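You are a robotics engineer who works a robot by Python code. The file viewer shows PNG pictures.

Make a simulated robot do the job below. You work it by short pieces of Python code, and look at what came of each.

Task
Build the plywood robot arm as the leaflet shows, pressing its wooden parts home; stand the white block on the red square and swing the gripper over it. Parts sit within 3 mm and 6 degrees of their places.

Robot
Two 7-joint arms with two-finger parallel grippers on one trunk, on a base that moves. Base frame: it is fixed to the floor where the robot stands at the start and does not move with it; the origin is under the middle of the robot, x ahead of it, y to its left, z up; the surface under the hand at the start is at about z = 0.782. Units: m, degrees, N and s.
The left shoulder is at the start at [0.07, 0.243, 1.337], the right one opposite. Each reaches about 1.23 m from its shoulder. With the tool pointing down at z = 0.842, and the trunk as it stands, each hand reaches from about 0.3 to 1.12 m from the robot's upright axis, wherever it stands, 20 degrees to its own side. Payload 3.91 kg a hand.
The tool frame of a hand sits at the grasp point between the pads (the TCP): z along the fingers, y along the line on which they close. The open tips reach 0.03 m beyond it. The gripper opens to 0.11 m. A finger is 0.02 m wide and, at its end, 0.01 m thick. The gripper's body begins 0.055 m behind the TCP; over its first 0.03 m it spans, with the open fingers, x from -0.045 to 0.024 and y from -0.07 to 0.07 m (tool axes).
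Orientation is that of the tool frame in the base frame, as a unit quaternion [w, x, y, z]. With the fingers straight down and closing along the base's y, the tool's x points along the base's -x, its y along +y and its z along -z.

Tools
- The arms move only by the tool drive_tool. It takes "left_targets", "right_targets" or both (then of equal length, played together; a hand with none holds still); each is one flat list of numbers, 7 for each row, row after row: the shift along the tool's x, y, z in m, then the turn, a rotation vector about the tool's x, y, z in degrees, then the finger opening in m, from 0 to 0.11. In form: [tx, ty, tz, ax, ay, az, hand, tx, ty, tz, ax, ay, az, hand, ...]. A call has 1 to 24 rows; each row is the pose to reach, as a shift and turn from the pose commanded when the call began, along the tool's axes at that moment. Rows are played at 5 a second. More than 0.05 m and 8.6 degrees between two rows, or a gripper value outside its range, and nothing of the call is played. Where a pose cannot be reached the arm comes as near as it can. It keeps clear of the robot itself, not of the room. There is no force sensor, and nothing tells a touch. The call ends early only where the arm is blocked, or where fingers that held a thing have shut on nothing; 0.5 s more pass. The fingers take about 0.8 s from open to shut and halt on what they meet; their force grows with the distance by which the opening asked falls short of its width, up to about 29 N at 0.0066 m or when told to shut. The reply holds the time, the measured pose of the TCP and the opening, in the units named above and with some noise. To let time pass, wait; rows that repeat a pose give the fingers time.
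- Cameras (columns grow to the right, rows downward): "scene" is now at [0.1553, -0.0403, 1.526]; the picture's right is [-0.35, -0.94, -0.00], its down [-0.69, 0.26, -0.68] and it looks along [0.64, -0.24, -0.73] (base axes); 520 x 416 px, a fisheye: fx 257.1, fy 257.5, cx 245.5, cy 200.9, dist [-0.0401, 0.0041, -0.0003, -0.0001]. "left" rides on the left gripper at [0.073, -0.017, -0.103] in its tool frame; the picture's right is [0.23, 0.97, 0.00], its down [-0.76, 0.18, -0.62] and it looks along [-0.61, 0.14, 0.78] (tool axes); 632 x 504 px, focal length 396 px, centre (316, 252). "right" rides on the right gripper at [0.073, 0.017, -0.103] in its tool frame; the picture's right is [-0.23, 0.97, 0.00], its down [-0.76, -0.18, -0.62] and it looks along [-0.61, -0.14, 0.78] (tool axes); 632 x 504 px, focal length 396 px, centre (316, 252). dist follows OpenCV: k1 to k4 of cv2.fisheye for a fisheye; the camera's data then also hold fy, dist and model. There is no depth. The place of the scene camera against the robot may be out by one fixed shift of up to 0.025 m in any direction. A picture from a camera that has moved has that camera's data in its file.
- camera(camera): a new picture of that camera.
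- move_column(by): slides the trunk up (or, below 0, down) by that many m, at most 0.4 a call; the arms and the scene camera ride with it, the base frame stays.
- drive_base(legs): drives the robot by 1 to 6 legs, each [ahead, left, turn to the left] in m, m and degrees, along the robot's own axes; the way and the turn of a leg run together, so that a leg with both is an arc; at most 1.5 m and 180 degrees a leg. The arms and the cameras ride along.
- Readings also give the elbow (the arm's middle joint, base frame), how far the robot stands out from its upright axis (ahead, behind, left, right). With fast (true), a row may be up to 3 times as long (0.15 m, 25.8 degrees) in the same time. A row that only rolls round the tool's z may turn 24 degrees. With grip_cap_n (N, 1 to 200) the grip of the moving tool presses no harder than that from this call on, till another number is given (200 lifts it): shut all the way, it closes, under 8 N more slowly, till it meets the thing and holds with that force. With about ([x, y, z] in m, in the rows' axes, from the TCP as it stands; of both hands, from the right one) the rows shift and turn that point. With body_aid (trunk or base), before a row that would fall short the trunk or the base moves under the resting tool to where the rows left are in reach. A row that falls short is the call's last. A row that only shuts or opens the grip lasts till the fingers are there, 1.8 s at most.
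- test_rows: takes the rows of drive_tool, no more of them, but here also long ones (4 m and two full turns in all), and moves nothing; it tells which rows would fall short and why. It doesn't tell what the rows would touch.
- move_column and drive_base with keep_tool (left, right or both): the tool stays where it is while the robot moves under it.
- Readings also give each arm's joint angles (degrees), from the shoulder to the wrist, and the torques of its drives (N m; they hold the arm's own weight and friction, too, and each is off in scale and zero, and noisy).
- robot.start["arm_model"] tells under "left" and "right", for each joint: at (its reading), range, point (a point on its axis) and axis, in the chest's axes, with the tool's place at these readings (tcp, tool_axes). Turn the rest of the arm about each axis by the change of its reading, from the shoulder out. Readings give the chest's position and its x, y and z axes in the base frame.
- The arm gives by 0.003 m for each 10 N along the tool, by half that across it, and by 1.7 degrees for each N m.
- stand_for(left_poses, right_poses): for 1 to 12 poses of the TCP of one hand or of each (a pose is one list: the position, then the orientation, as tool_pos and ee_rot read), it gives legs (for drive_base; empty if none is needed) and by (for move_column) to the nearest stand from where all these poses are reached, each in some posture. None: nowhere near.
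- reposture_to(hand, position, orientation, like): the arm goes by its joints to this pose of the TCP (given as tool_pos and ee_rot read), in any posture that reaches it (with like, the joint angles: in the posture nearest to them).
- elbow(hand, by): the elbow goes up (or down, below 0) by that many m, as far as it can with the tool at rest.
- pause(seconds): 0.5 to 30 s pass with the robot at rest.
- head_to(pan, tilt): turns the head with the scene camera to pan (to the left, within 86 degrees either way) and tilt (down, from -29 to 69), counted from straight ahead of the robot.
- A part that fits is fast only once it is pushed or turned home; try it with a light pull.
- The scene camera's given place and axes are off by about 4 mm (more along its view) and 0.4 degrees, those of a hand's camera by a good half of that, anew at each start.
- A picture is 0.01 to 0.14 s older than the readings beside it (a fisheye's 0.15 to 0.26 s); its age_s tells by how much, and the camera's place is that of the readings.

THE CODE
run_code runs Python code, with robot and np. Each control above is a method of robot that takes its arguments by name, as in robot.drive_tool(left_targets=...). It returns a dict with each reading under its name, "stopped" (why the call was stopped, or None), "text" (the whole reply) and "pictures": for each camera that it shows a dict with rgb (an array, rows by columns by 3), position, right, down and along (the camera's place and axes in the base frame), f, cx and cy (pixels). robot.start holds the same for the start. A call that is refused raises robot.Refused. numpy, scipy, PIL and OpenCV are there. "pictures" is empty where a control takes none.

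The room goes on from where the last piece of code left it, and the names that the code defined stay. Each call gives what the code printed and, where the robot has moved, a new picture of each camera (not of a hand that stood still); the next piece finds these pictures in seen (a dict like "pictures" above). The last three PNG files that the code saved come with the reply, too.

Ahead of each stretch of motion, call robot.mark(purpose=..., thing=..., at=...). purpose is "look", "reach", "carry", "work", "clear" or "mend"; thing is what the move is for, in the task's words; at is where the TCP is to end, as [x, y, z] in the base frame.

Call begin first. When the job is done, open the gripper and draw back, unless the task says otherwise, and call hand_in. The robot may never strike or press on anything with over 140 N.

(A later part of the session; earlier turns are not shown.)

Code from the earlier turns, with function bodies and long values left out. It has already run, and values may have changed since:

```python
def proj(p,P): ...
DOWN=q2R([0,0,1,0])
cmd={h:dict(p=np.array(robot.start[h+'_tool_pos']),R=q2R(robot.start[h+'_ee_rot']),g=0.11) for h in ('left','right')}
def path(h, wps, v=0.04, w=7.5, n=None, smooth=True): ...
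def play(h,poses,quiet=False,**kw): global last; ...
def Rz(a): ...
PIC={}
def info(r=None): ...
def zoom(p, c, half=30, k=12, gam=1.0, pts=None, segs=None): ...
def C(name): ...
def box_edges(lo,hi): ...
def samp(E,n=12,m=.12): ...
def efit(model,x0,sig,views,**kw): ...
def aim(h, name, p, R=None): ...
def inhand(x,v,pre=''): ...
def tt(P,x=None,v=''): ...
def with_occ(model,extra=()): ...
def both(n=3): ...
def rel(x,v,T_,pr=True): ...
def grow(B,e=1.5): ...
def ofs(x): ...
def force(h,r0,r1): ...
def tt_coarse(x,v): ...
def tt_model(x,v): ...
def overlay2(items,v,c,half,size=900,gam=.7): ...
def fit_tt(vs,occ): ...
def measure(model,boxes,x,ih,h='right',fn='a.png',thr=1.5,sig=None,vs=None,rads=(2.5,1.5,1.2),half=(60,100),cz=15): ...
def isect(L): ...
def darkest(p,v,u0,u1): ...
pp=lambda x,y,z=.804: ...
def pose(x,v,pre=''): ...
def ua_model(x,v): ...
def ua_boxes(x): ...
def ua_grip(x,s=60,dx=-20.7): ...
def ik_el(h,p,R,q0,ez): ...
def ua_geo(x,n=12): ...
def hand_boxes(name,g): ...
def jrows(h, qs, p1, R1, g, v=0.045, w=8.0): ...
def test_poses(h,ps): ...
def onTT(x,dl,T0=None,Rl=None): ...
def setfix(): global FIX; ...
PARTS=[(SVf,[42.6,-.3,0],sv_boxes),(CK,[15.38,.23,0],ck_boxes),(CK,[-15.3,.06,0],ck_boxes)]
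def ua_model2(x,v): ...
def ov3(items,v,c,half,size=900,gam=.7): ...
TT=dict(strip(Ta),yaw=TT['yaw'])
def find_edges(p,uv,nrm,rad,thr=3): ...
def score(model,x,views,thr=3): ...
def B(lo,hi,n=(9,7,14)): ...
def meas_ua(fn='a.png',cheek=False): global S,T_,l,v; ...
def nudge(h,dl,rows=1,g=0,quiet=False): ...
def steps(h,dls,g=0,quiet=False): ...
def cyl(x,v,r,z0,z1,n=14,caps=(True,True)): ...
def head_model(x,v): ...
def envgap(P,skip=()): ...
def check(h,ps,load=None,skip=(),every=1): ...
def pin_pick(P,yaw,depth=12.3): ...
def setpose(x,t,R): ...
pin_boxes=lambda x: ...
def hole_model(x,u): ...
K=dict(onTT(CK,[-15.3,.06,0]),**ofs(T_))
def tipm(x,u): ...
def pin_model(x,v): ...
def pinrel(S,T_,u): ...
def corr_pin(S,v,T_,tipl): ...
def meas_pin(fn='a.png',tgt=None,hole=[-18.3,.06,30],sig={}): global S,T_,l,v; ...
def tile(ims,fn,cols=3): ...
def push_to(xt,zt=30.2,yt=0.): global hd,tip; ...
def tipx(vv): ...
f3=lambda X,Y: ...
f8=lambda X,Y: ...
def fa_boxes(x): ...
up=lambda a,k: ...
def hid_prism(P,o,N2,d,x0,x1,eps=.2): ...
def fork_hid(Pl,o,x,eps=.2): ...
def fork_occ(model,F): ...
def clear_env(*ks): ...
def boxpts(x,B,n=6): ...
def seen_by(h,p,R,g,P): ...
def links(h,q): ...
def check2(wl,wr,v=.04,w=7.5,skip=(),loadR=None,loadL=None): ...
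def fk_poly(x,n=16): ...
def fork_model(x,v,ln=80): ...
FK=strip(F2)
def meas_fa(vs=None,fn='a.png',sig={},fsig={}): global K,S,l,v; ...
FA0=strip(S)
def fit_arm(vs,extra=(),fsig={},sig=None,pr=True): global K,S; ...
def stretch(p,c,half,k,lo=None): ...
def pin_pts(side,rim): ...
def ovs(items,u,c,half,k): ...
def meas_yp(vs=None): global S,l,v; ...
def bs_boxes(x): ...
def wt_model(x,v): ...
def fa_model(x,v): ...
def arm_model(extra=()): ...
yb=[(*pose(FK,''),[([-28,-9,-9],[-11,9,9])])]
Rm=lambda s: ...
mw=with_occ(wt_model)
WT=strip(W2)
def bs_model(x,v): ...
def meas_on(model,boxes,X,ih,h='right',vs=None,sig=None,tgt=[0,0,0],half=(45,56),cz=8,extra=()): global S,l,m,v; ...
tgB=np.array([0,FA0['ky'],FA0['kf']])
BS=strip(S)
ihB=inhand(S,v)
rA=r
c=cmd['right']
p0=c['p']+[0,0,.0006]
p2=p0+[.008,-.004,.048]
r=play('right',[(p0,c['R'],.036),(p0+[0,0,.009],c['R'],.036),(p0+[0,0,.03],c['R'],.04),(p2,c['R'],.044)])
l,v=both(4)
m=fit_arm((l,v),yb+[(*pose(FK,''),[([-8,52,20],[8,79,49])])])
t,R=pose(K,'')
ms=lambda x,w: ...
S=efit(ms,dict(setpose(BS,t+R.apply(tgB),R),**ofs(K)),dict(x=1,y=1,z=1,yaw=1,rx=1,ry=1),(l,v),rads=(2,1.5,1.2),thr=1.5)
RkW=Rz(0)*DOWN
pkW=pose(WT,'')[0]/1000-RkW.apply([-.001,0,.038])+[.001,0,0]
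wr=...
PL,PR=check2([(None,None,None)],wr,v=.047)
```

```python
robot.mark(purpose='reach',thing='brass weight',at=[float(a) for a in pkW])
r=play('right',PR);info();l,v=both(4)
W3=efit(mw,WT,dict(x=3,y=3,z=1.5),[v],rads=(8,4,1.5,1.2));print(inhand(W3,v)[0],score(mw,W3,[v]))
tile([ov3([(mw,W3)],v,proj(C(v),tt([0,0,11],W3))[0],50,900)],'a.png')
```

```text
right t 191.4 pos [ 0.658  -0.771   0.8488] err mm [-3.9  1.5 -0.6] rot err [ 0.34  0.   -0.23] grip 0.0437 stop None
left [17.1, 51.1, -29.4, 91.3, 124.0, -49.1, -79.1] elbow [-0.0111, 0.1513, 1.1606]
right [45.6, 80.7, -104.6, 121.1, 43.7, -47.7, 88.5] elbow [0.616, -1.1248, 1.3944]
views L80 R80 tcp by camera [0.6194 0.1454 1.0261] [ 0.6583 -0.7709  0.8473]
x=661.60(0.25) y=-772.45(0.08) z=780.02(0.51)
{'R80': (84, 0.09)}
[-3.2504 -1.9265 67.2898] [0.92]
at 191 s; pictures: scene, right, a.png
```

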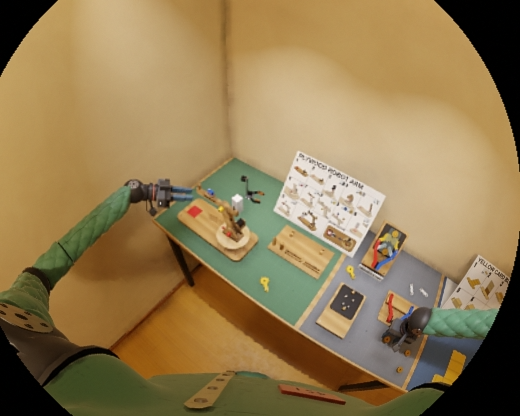

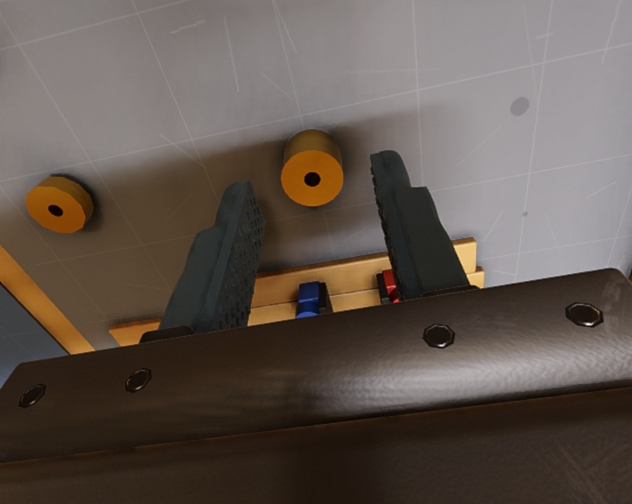

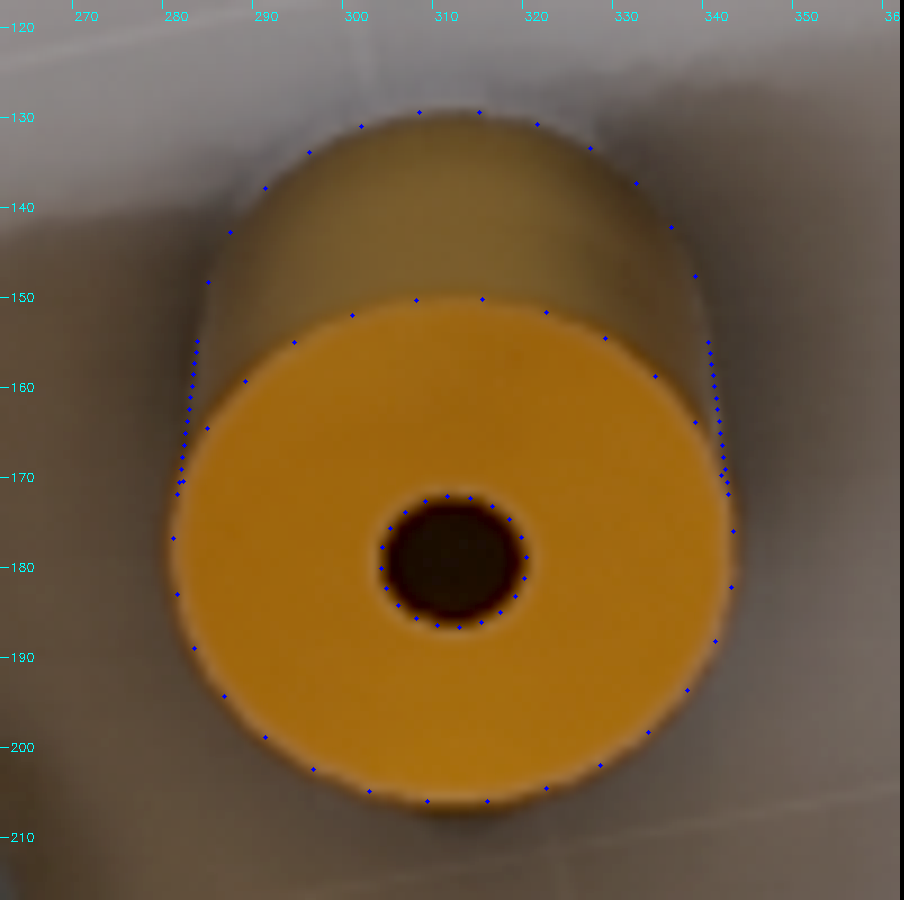

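```python
pk,Rk=aim('right',v,pose(W3,v)[0]/1000-RkW.apply([-.0008,-.00015,.038]),RkW);print(pk,pkW)
r=play('right',path('right',[(pk+[0,0,.012],Rk,.04),(pk,Rk,.038)],n=4)+[(pk,Rk,0)])
wt_boxes=lambda x:[([-13,-13,0],[13,13,22])]
if .022<r['right_grip_width']<.028:
    tK,RK=pose(FK,'');ihW=(np.array([-1,-.15,38.]),DOWN.inv());tgW=np.array([0,FA0['sy'],FA0['zt']])
    pfin=(tK+RK.apply(tgW)-RkW.apply(ihW[0]))/1000+[0,-.001,-.002];ph=pfin+[0,0,.035]
    robot.mark(purpose='carry',thing='brass weight',at=[float(a) for a in pfin])
    loadW=(ihW[1].apply(samp(box_edges(*wt_boxes(WT)[0]),4,0)[0])+ihW[0])/1000
    wr=[(pk+[0,0,.05],None,0),((.668,-.72,.93),None,0),(ph+[0,-.075,.018],RkW,0),(ph+[0,-.012,.012],RkW,0),(ph,RkW,0)]
    PR=path('right',wr,v=.047);check('right',PR,loadW)
    if test_poses('right',PR):
        r=play('right',PR);rA=r;info()
        d=meas_on(wt_model,wt_boxes,WT,ihW,tgt=tgW,cz=0,half=(45,56));tile([PIC[l]['rgb'],PIC[v]['rgb']],'b.png')
```

```text
[ 0.6643 -0.774   0.8201] [ 0.6619 -0.7725  0.8194]
right t 193.0 pos [ 0.6638 -0.7734  0.8191] err mm [-0.5  0.6 -1. ] rot err [ 0.08  0.33 -0.04] grip 0.0246 stop None
19 rows: (31, 'table') o809 load(23, 'table') o892 | (50, 'clawtray') o794 load(42, 'clawtray') o871 | (75, 'clawtray') o763 load(66, 'clawtray') o835 | (82, 'clawbase') o722 load(79, 'clawbase') o791 | (85, 'clawbase') o676 load(77, 'clawbase') o745 | (96, 'clawbase') o631 load(88, 'clawbase') o699 | (108, 'clawbase') o586 load(100, 'clawbase') o652 | (119, 'clawbase') o541 load(111, 'clawbase') o606 | (132, 'clawbase') o496 load(125, 'clawbase') o560 | (154, 'clawbase') o452 load(150, 'clawbase') o515 | (186, 'clawbase') o408 load(184, 'clawbase') o469 | (218, 'table') o365 load(210, 'table') o424 | (186, 'part4') o323 load(221, 'part4')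 o379 | (152, 'part4') o283 load(176, 'part4') o334 | (126, 'part4') o245 load(133, 'part4') o290 | (92, 'part4') o210 load(94, 'part4') o246 | (55, 'part4') o179 load(57, 'part4') o203 | (28, 'part4') o145 load(21, 'part4') o158 | (16, 'part4') o125 load(13, 'part4') o140
every row is in reach
right t 198.0 pos [ 0.6949 -0.032   1.0663] err mm [ 2.2  0.5 -1.3] rot err [ 0.   -0.23  0.11] grip 0.0246 stop None
left [16.8, 51.5, -29.4, 92.4, 123.8, -48.4, -78.7] elbow [-0.0103, 0.1489, 1.1638]
right [69.3, 12.4, -87.3, 88.5, 69.4, -87.3, 104.1] elbow [0.7771, -0.5354, 1.2988]
views L81 R81 tcp by camera [0.6187 0.1469 1.0257] [ 0.6924 -0.0319  1.0666]
arm score [0.93, 0.79]
yaw 0.24 rx -0.01 {'oxL81': 1.83, 'oyL81': -2.8, 'ozL81': 0.99, 'oxR81': -1.16, 'oyR81': -0.77, 'ozR81': -2.61}
by grip [ 0.86  0.19 34.59]
off target [ 0.82  0.06 34.14] rx ry yaw [-0.05 -0.01 -0.06] [0.82, 0.94] in hand [-0.96 -0.28 38.45]
at 198 s; pictures: scene, right, a.png, b.png
```

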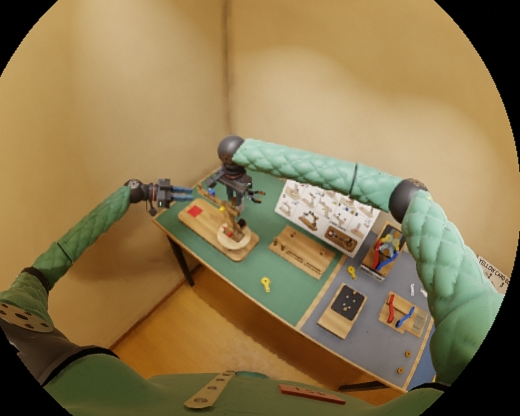

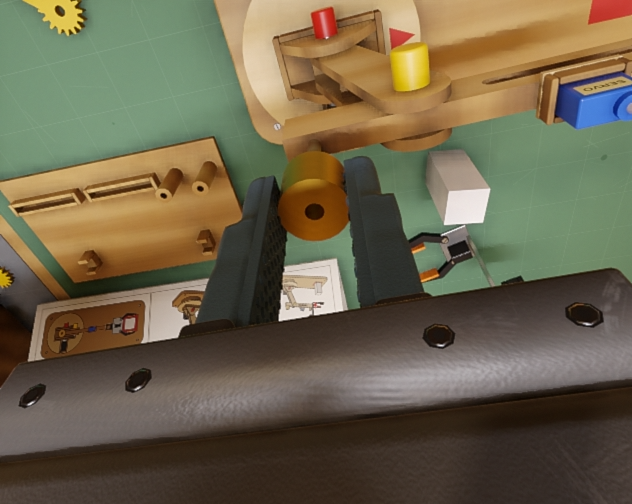

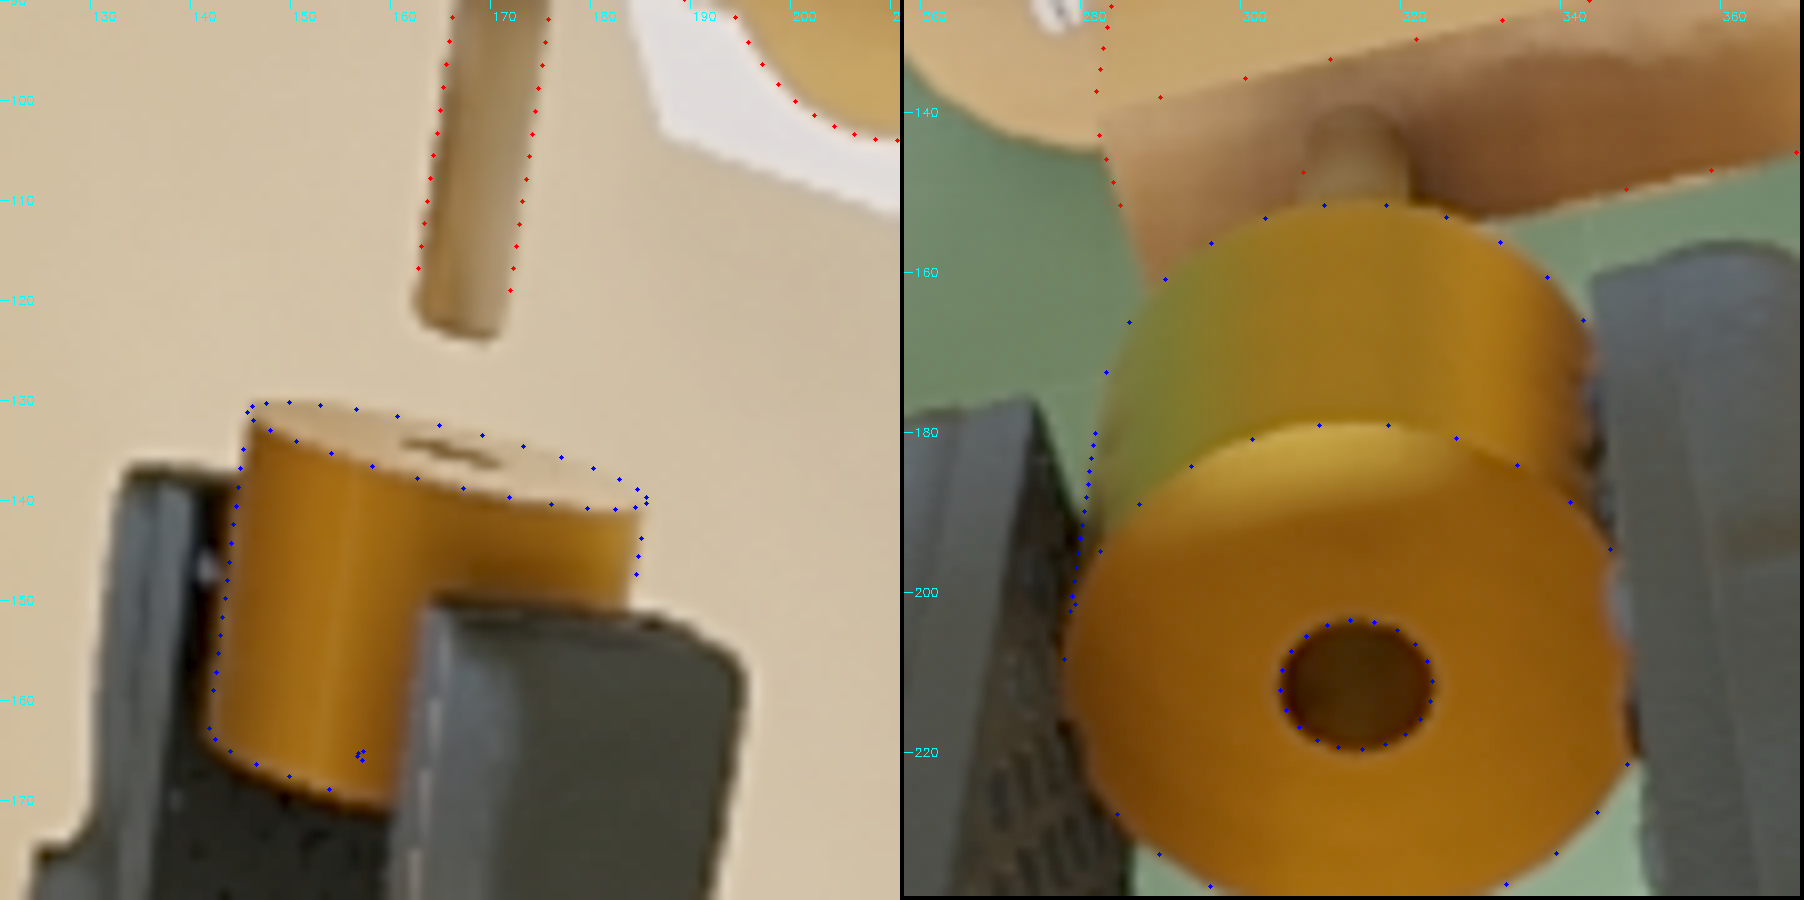

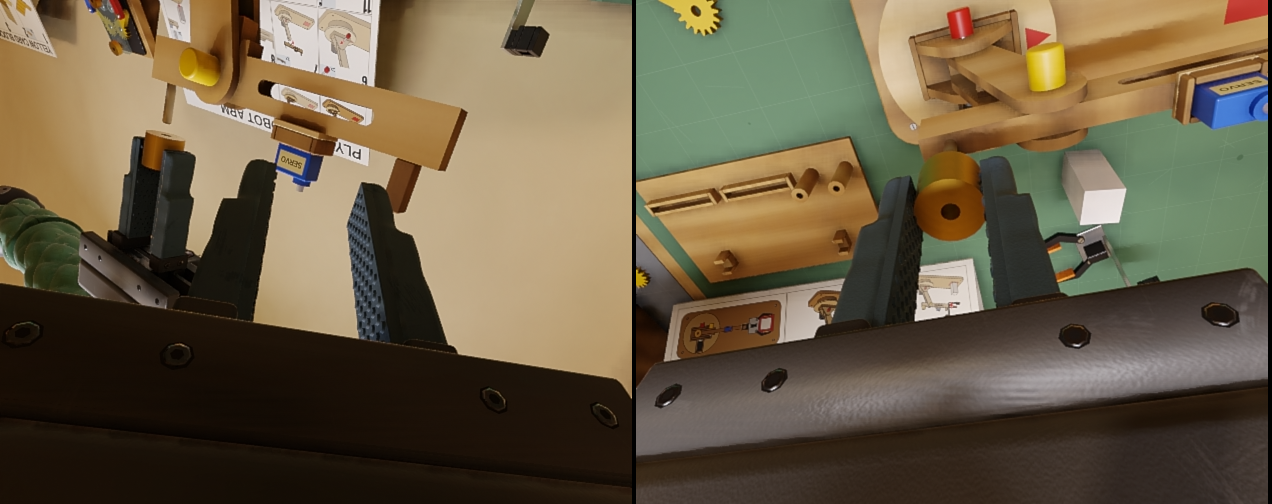

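```python
ihW=inhand(S,v);OV=[K['o'+k+v] for k in 'xyz'];OL=[K['o'+k+l] for k in 'xyz']
r=steps('right',[[-.45,0,-3],[-.6,0,-5.3],[-.6,0,-6.3]]);rA=r
d=meas_on(wt_model,wt_boxes,WT,ihW,tgt=tgW,cz=0,half=(30,56))
```

```text
right t 199.5 pos [ 0.6931 -0.0332  1.0616] err mm [ 1.  -0.7  0.3] rot err [ 0.   -0.23  0.11] grip 0.0246 stop None
views L82 R82 tcp by camera [0.6187 0.147  1.0255] [ 0.6906 -0.0341  1.0609]
arm score [0.91, 0.88]
yaw 0.26 rx -0.0 {'oxL82': 1.79, 'oyL82': -2.69, 'ozL82': 0.86, 'oxR82': -1.72, 'oyR82': -1.27, 'ozR82': -2.66}
by grip [-0.42 -1.5  28.53]
off target [-0.45 -1.49 28.59] rx ry yaw [ 0.08  0.01 -0.06] [0.88, 0.94] in hand [-0.93 -0.27 38.39]
at 200 s; pictures: scene, right, a.png
```

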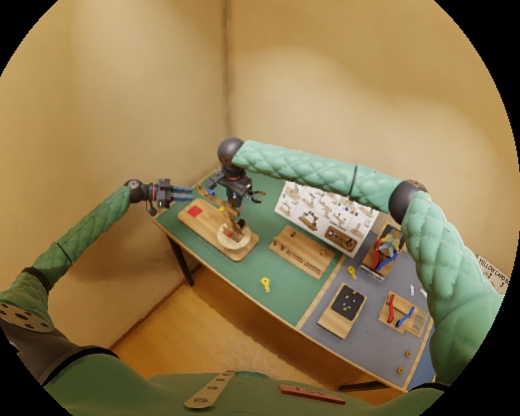

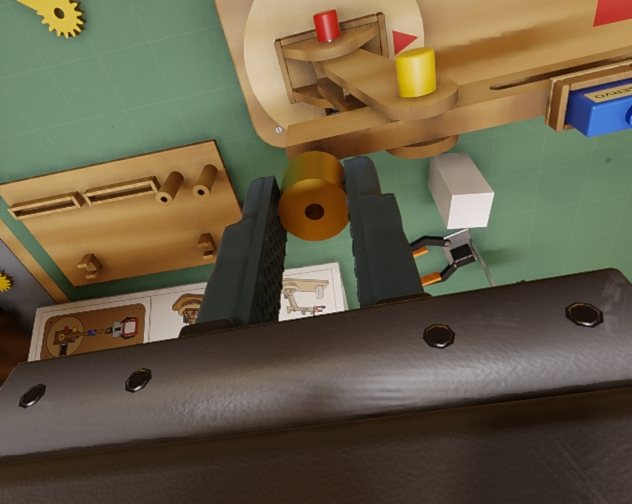

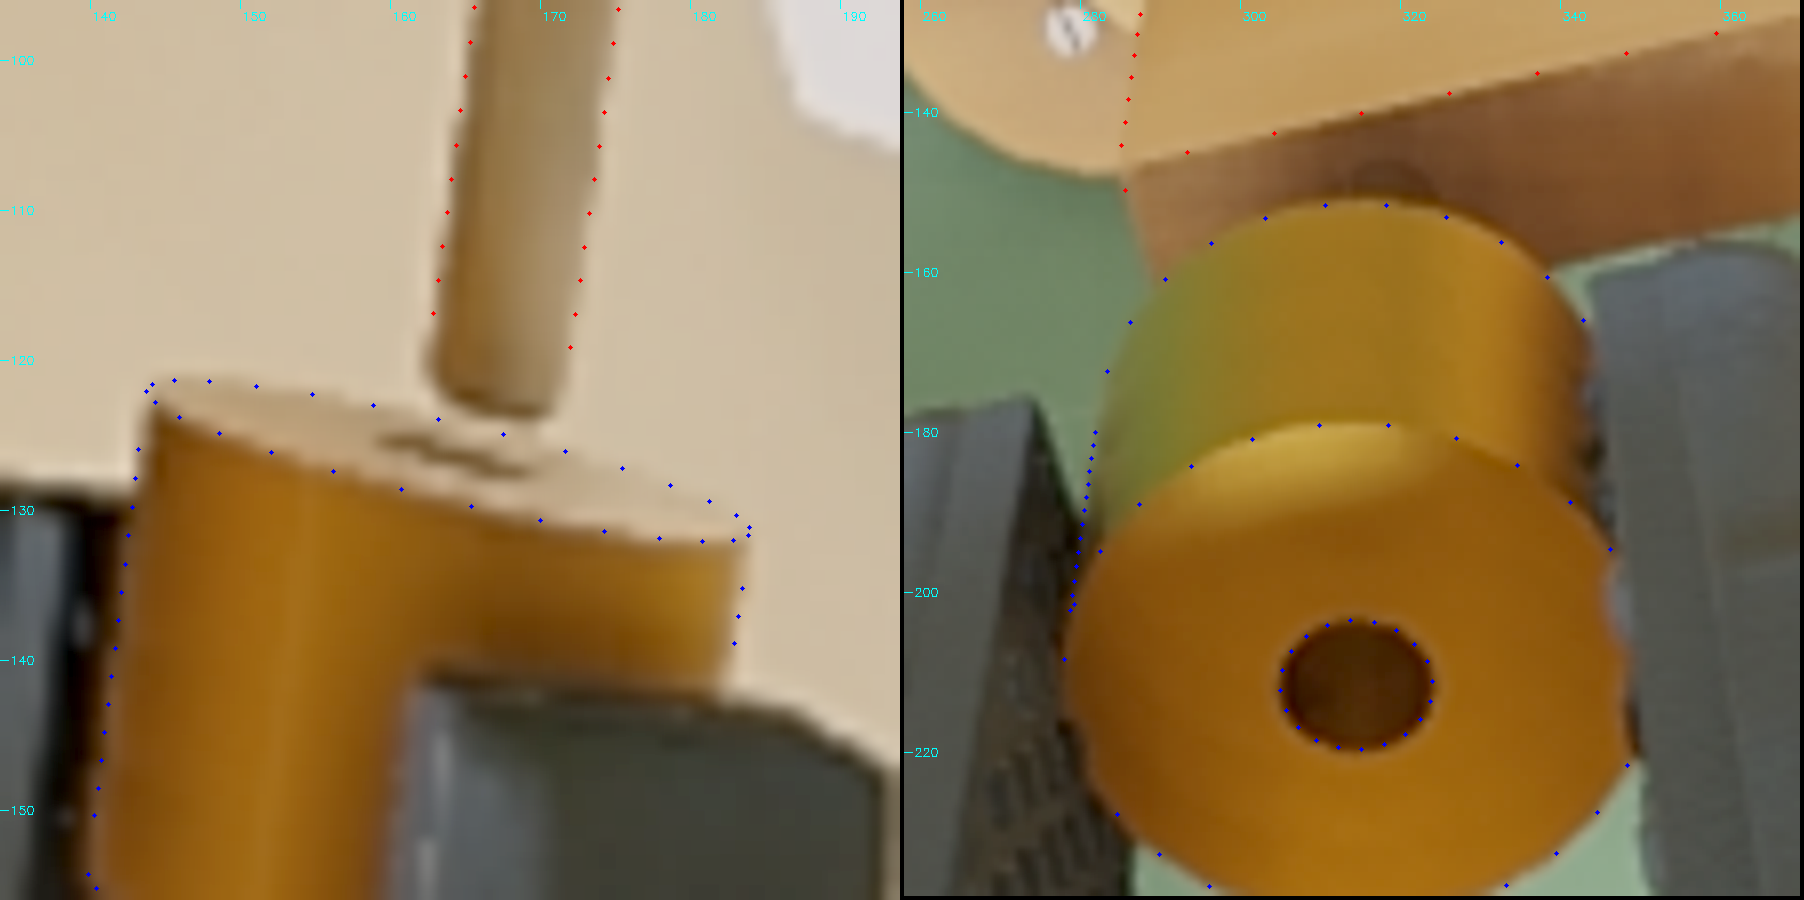

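```python
r=steps('right',[[.3,1.2,-.9]]);rA=r
d=meas_on(wt_model,wt_boxes,WT,ihW,tgt=tgW,cz=0,half=(30,56))
```

```text
right t 200.0 pos [ 0.6931 -0.0313  1.0612] err mm [ 0.7 -0.   0.8] rot err [-0.11 -0.11  0.11] grip 0.0246 stop None
views L83 R83 tcp by camera [0.6187 0.1471 1.0255] [ 0.6914 -0.0324  1.0609]
arm score [0.92, 0.85]
yaw 0.21 rx -0.0 {'oxL83': 1.89, 'oyL83': -2.81, 'ozL83': 0.9, 'oxR83': -1.24, 'oyR83': -1.28, 'ozR83': -1.65}
by grip [-0.07  0.19 27.52]
off target [-0.11  0.21 27.58] rx ry yaw [ 0.04  0.05 -0.04] [0.92, 0.93] in hand [-0.92 -0.27 38.39]
at 200 s; pictures: scene, a.png
```

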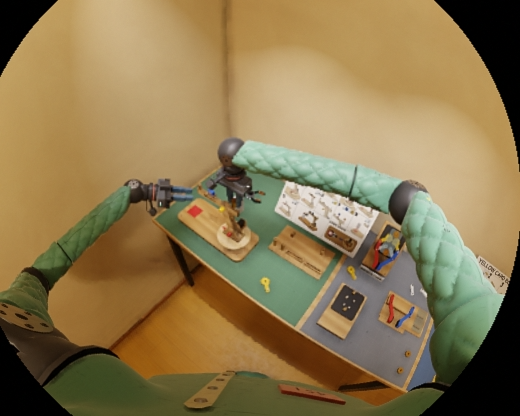

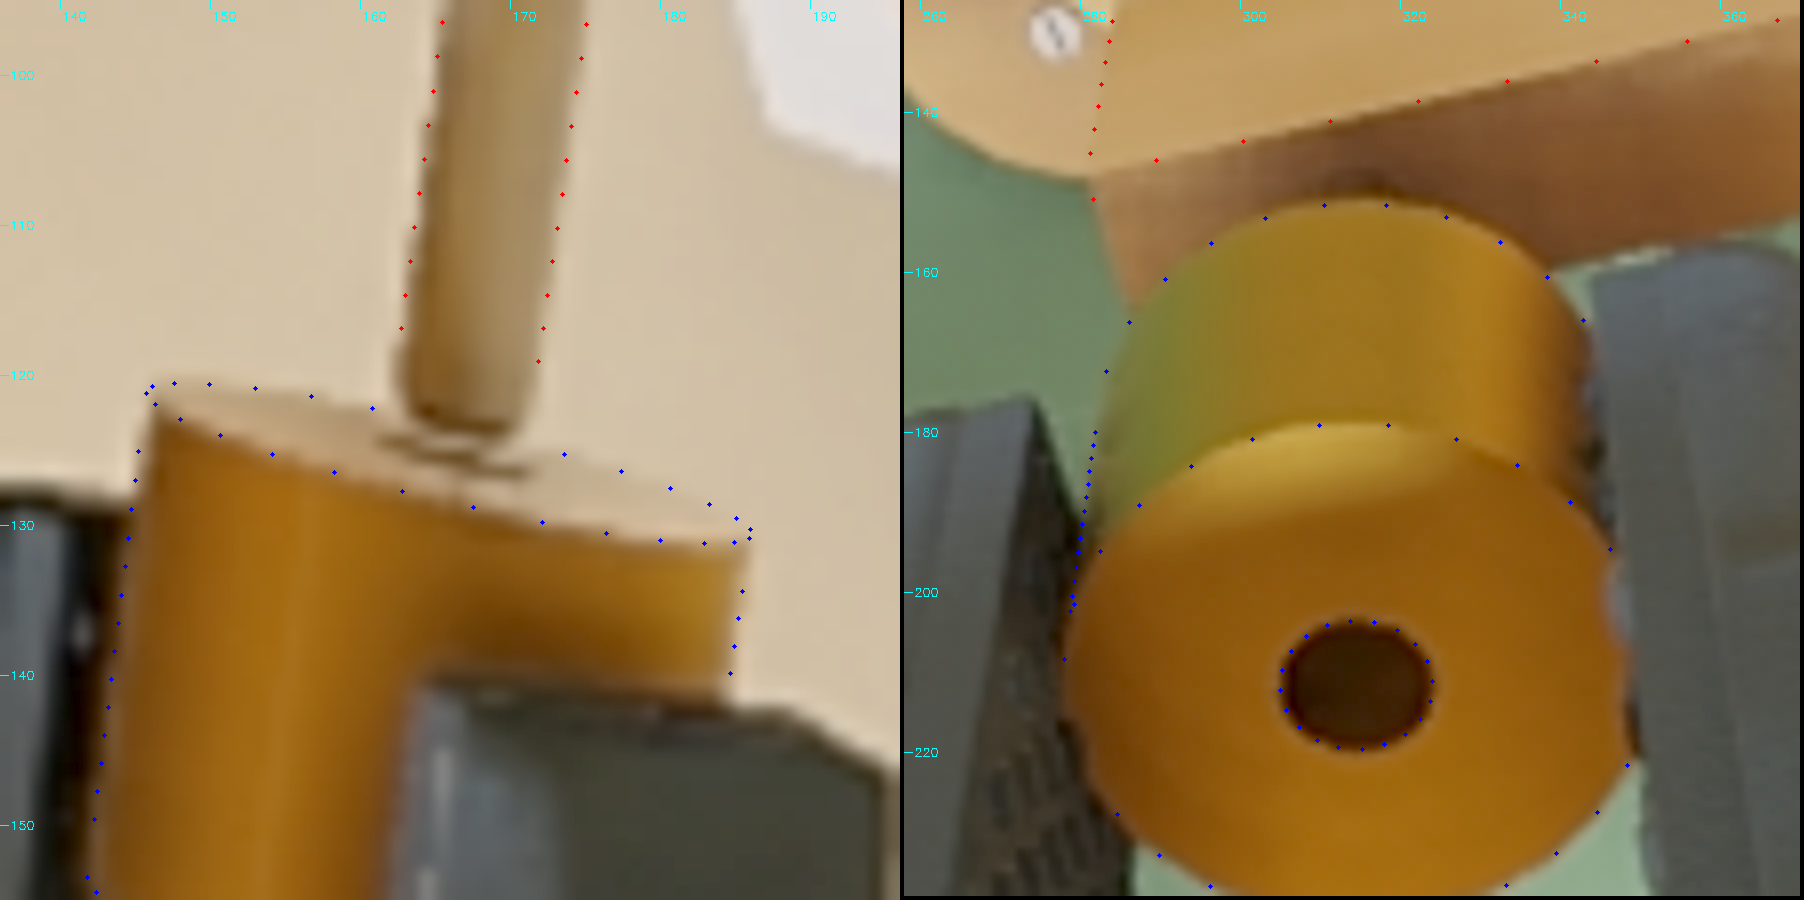

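```python
r=steps('right',[[.05,0,-1.2],[.05,0,-2.6],[.05,0,-4]]);F=force('right',rA,r)
d=meas_on(wt_model,wt_boxes,WT,ihW,tgt=tgW,cz=0,half=(30,56))
if F[2]>-3 and d[2]<24.6:
    D=d[2]+.4;r=steps('right',[[-d[0]*.5,-d[1]*.5,-D*s] for s in(.12,.33,.56,.77,.92,1)]);F=force('right',rA,r)
    d=meas_on(wt_model,wt_boxes,WT,ihW,tgt=tgW,cz=10,half=(30,56))
```

```text
right t 201.0 pos [ 0.6925 -0.0321  1.0566] err mm [ 0.1 -0.8  0.2] rot err [-0.11 -0.23  0.11] grip 0.0246 stop None
dtorque [-1.1   0.42 -1.24 -1.1   0.16  0.06  0.24] push N [-0.3  0.1 -2.6]
views L84 R84 tcp by camera [0.6188 0.147  1.0255] [ 0.6901 -0.033   1.0554]
arm score [0.92, 0.84]
yaw 0.23 rx -0.02 {'oxL84': 1.83, 'oyL84': -2.71, 'ozL84': 0.92, 'oxR84': -1.89, 'oyR84': -1.81, 'ozR84': -2.63}
by grip [-0.6  -0.03 22.95]
off target [-0.71  0.   23.09] rx ry yaw [-0.05 -0.07 -0.04] [0.86, 0.94] in hand [-0.85 -0.25 38.3 ]
right t 202.5 pos [ 0.6919 -0.0315  1.0335] err mm [-0.9 -0.2  0.6] rot err [-0.11 -0.11  0.11] grip 0.0246 stop None
dtorque [-1.6  -0.68 -1.89 -0.88  0.05  0.16  0.15] push N [-0.3  0.8 -3.8]
views L85 R85 tcp by camera [0.6187 0.147  1.0256] [ 0.6908 -0.0316  1.0331]
arm score [0.92, 0.87]
yaw 0.17 rx -0.01 {'oxL85': 1.8, 'oyL85': -2.74, 'ozL85': 0.87, 'oxR85': -1.69, 'oyR85': -0.76, 'ozR85': -2.03}
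by grip [-0.25  0.4   0.09]
off target [-0.33  0.46  0.25] rx ry yaw [ 0.07 -0.02  0.01] [0.82, 0.93] in hand [-0.87 -0.22 38.28]
at 202 s; pictures: scene, right, a.png
```

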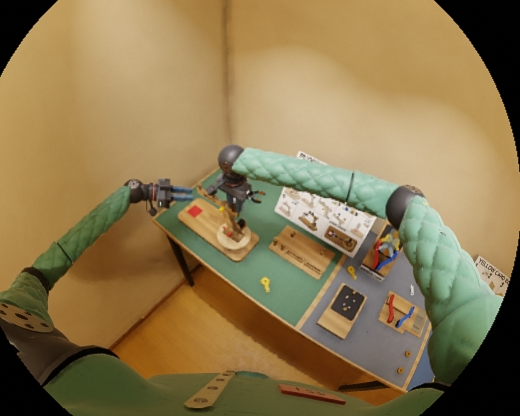

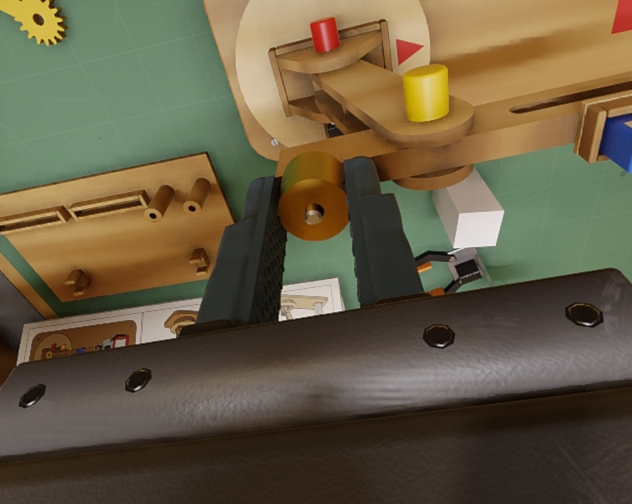

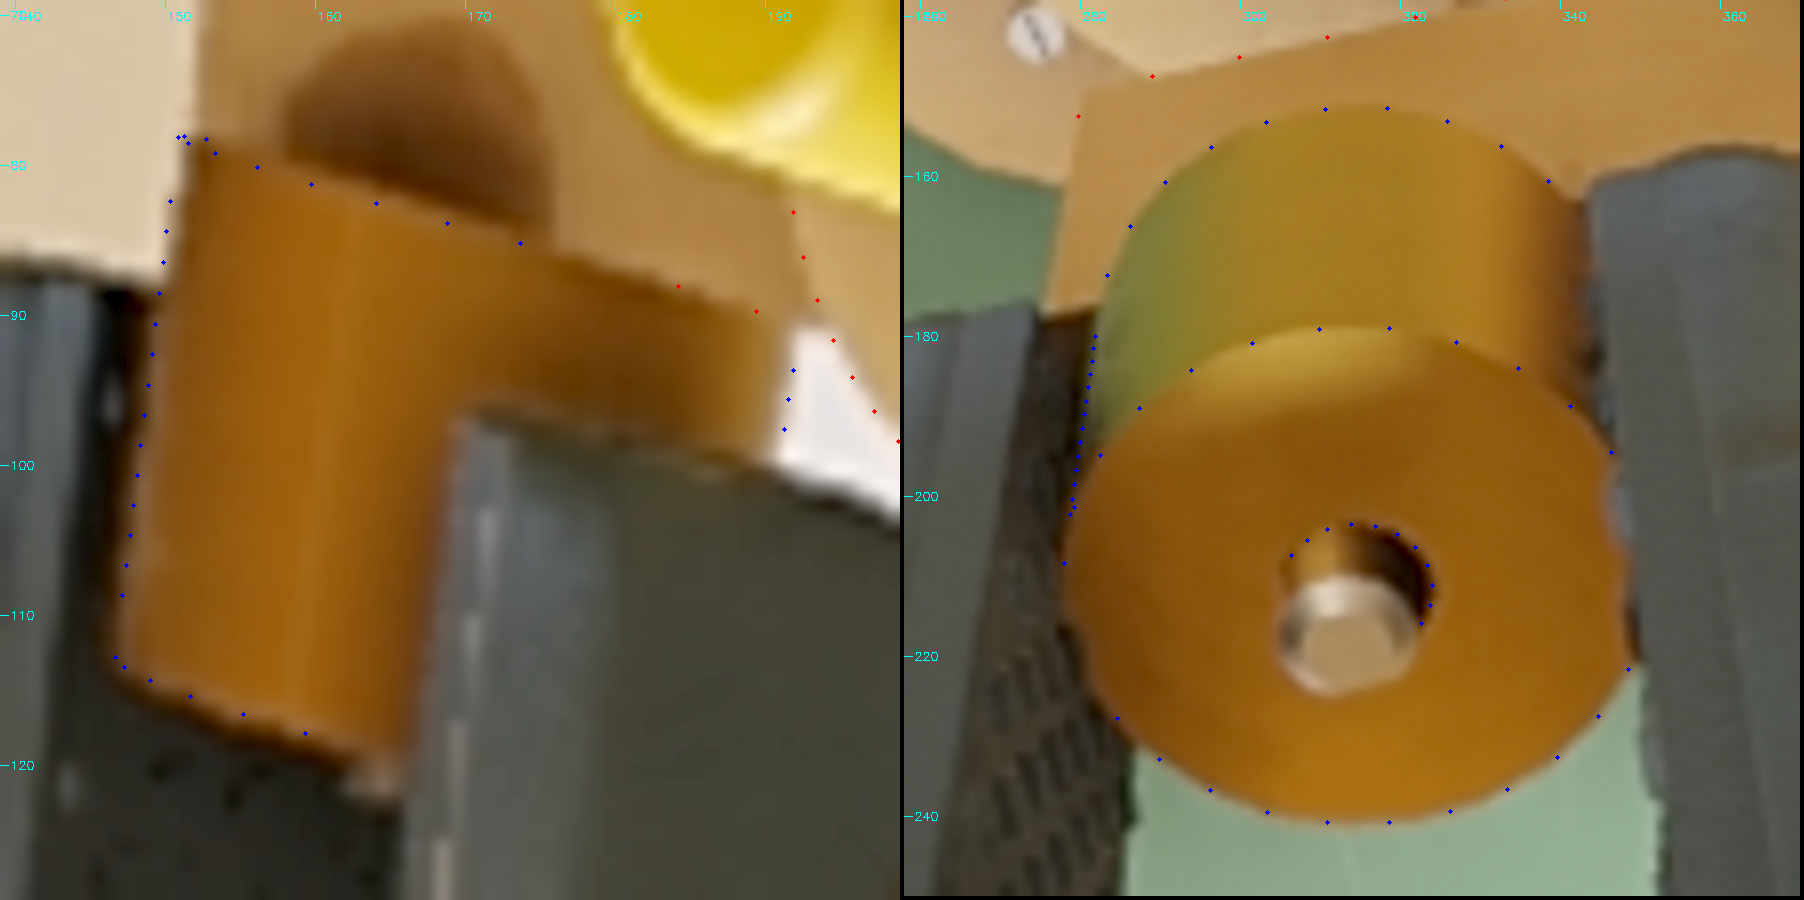

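```python
Gp=np.array([.915,.08,.83])
def zc(k,P,half,size=640,gam=.7): return zoom(PIC[k],proj(C(k),P)[0],half,max(1,size//(2*half)),gam)
tile([zoom(PIC['R62'],(80,130),56,8,.7),zoom(PIC['R62'],(65,215),40,11,.55)],'a.png')
tile([zoom(PIC['L8'],(560,240),70,7,.6),zoom(PIC['R79'],(355,265),50,9,.7)],'b.png')
tile([zc(k,Gp,80) for k in('L0','L1','L3','L2','L4','R81')],'c.png')
```

```text
at 202 s; pictures: a.png, b.png, c.png
```

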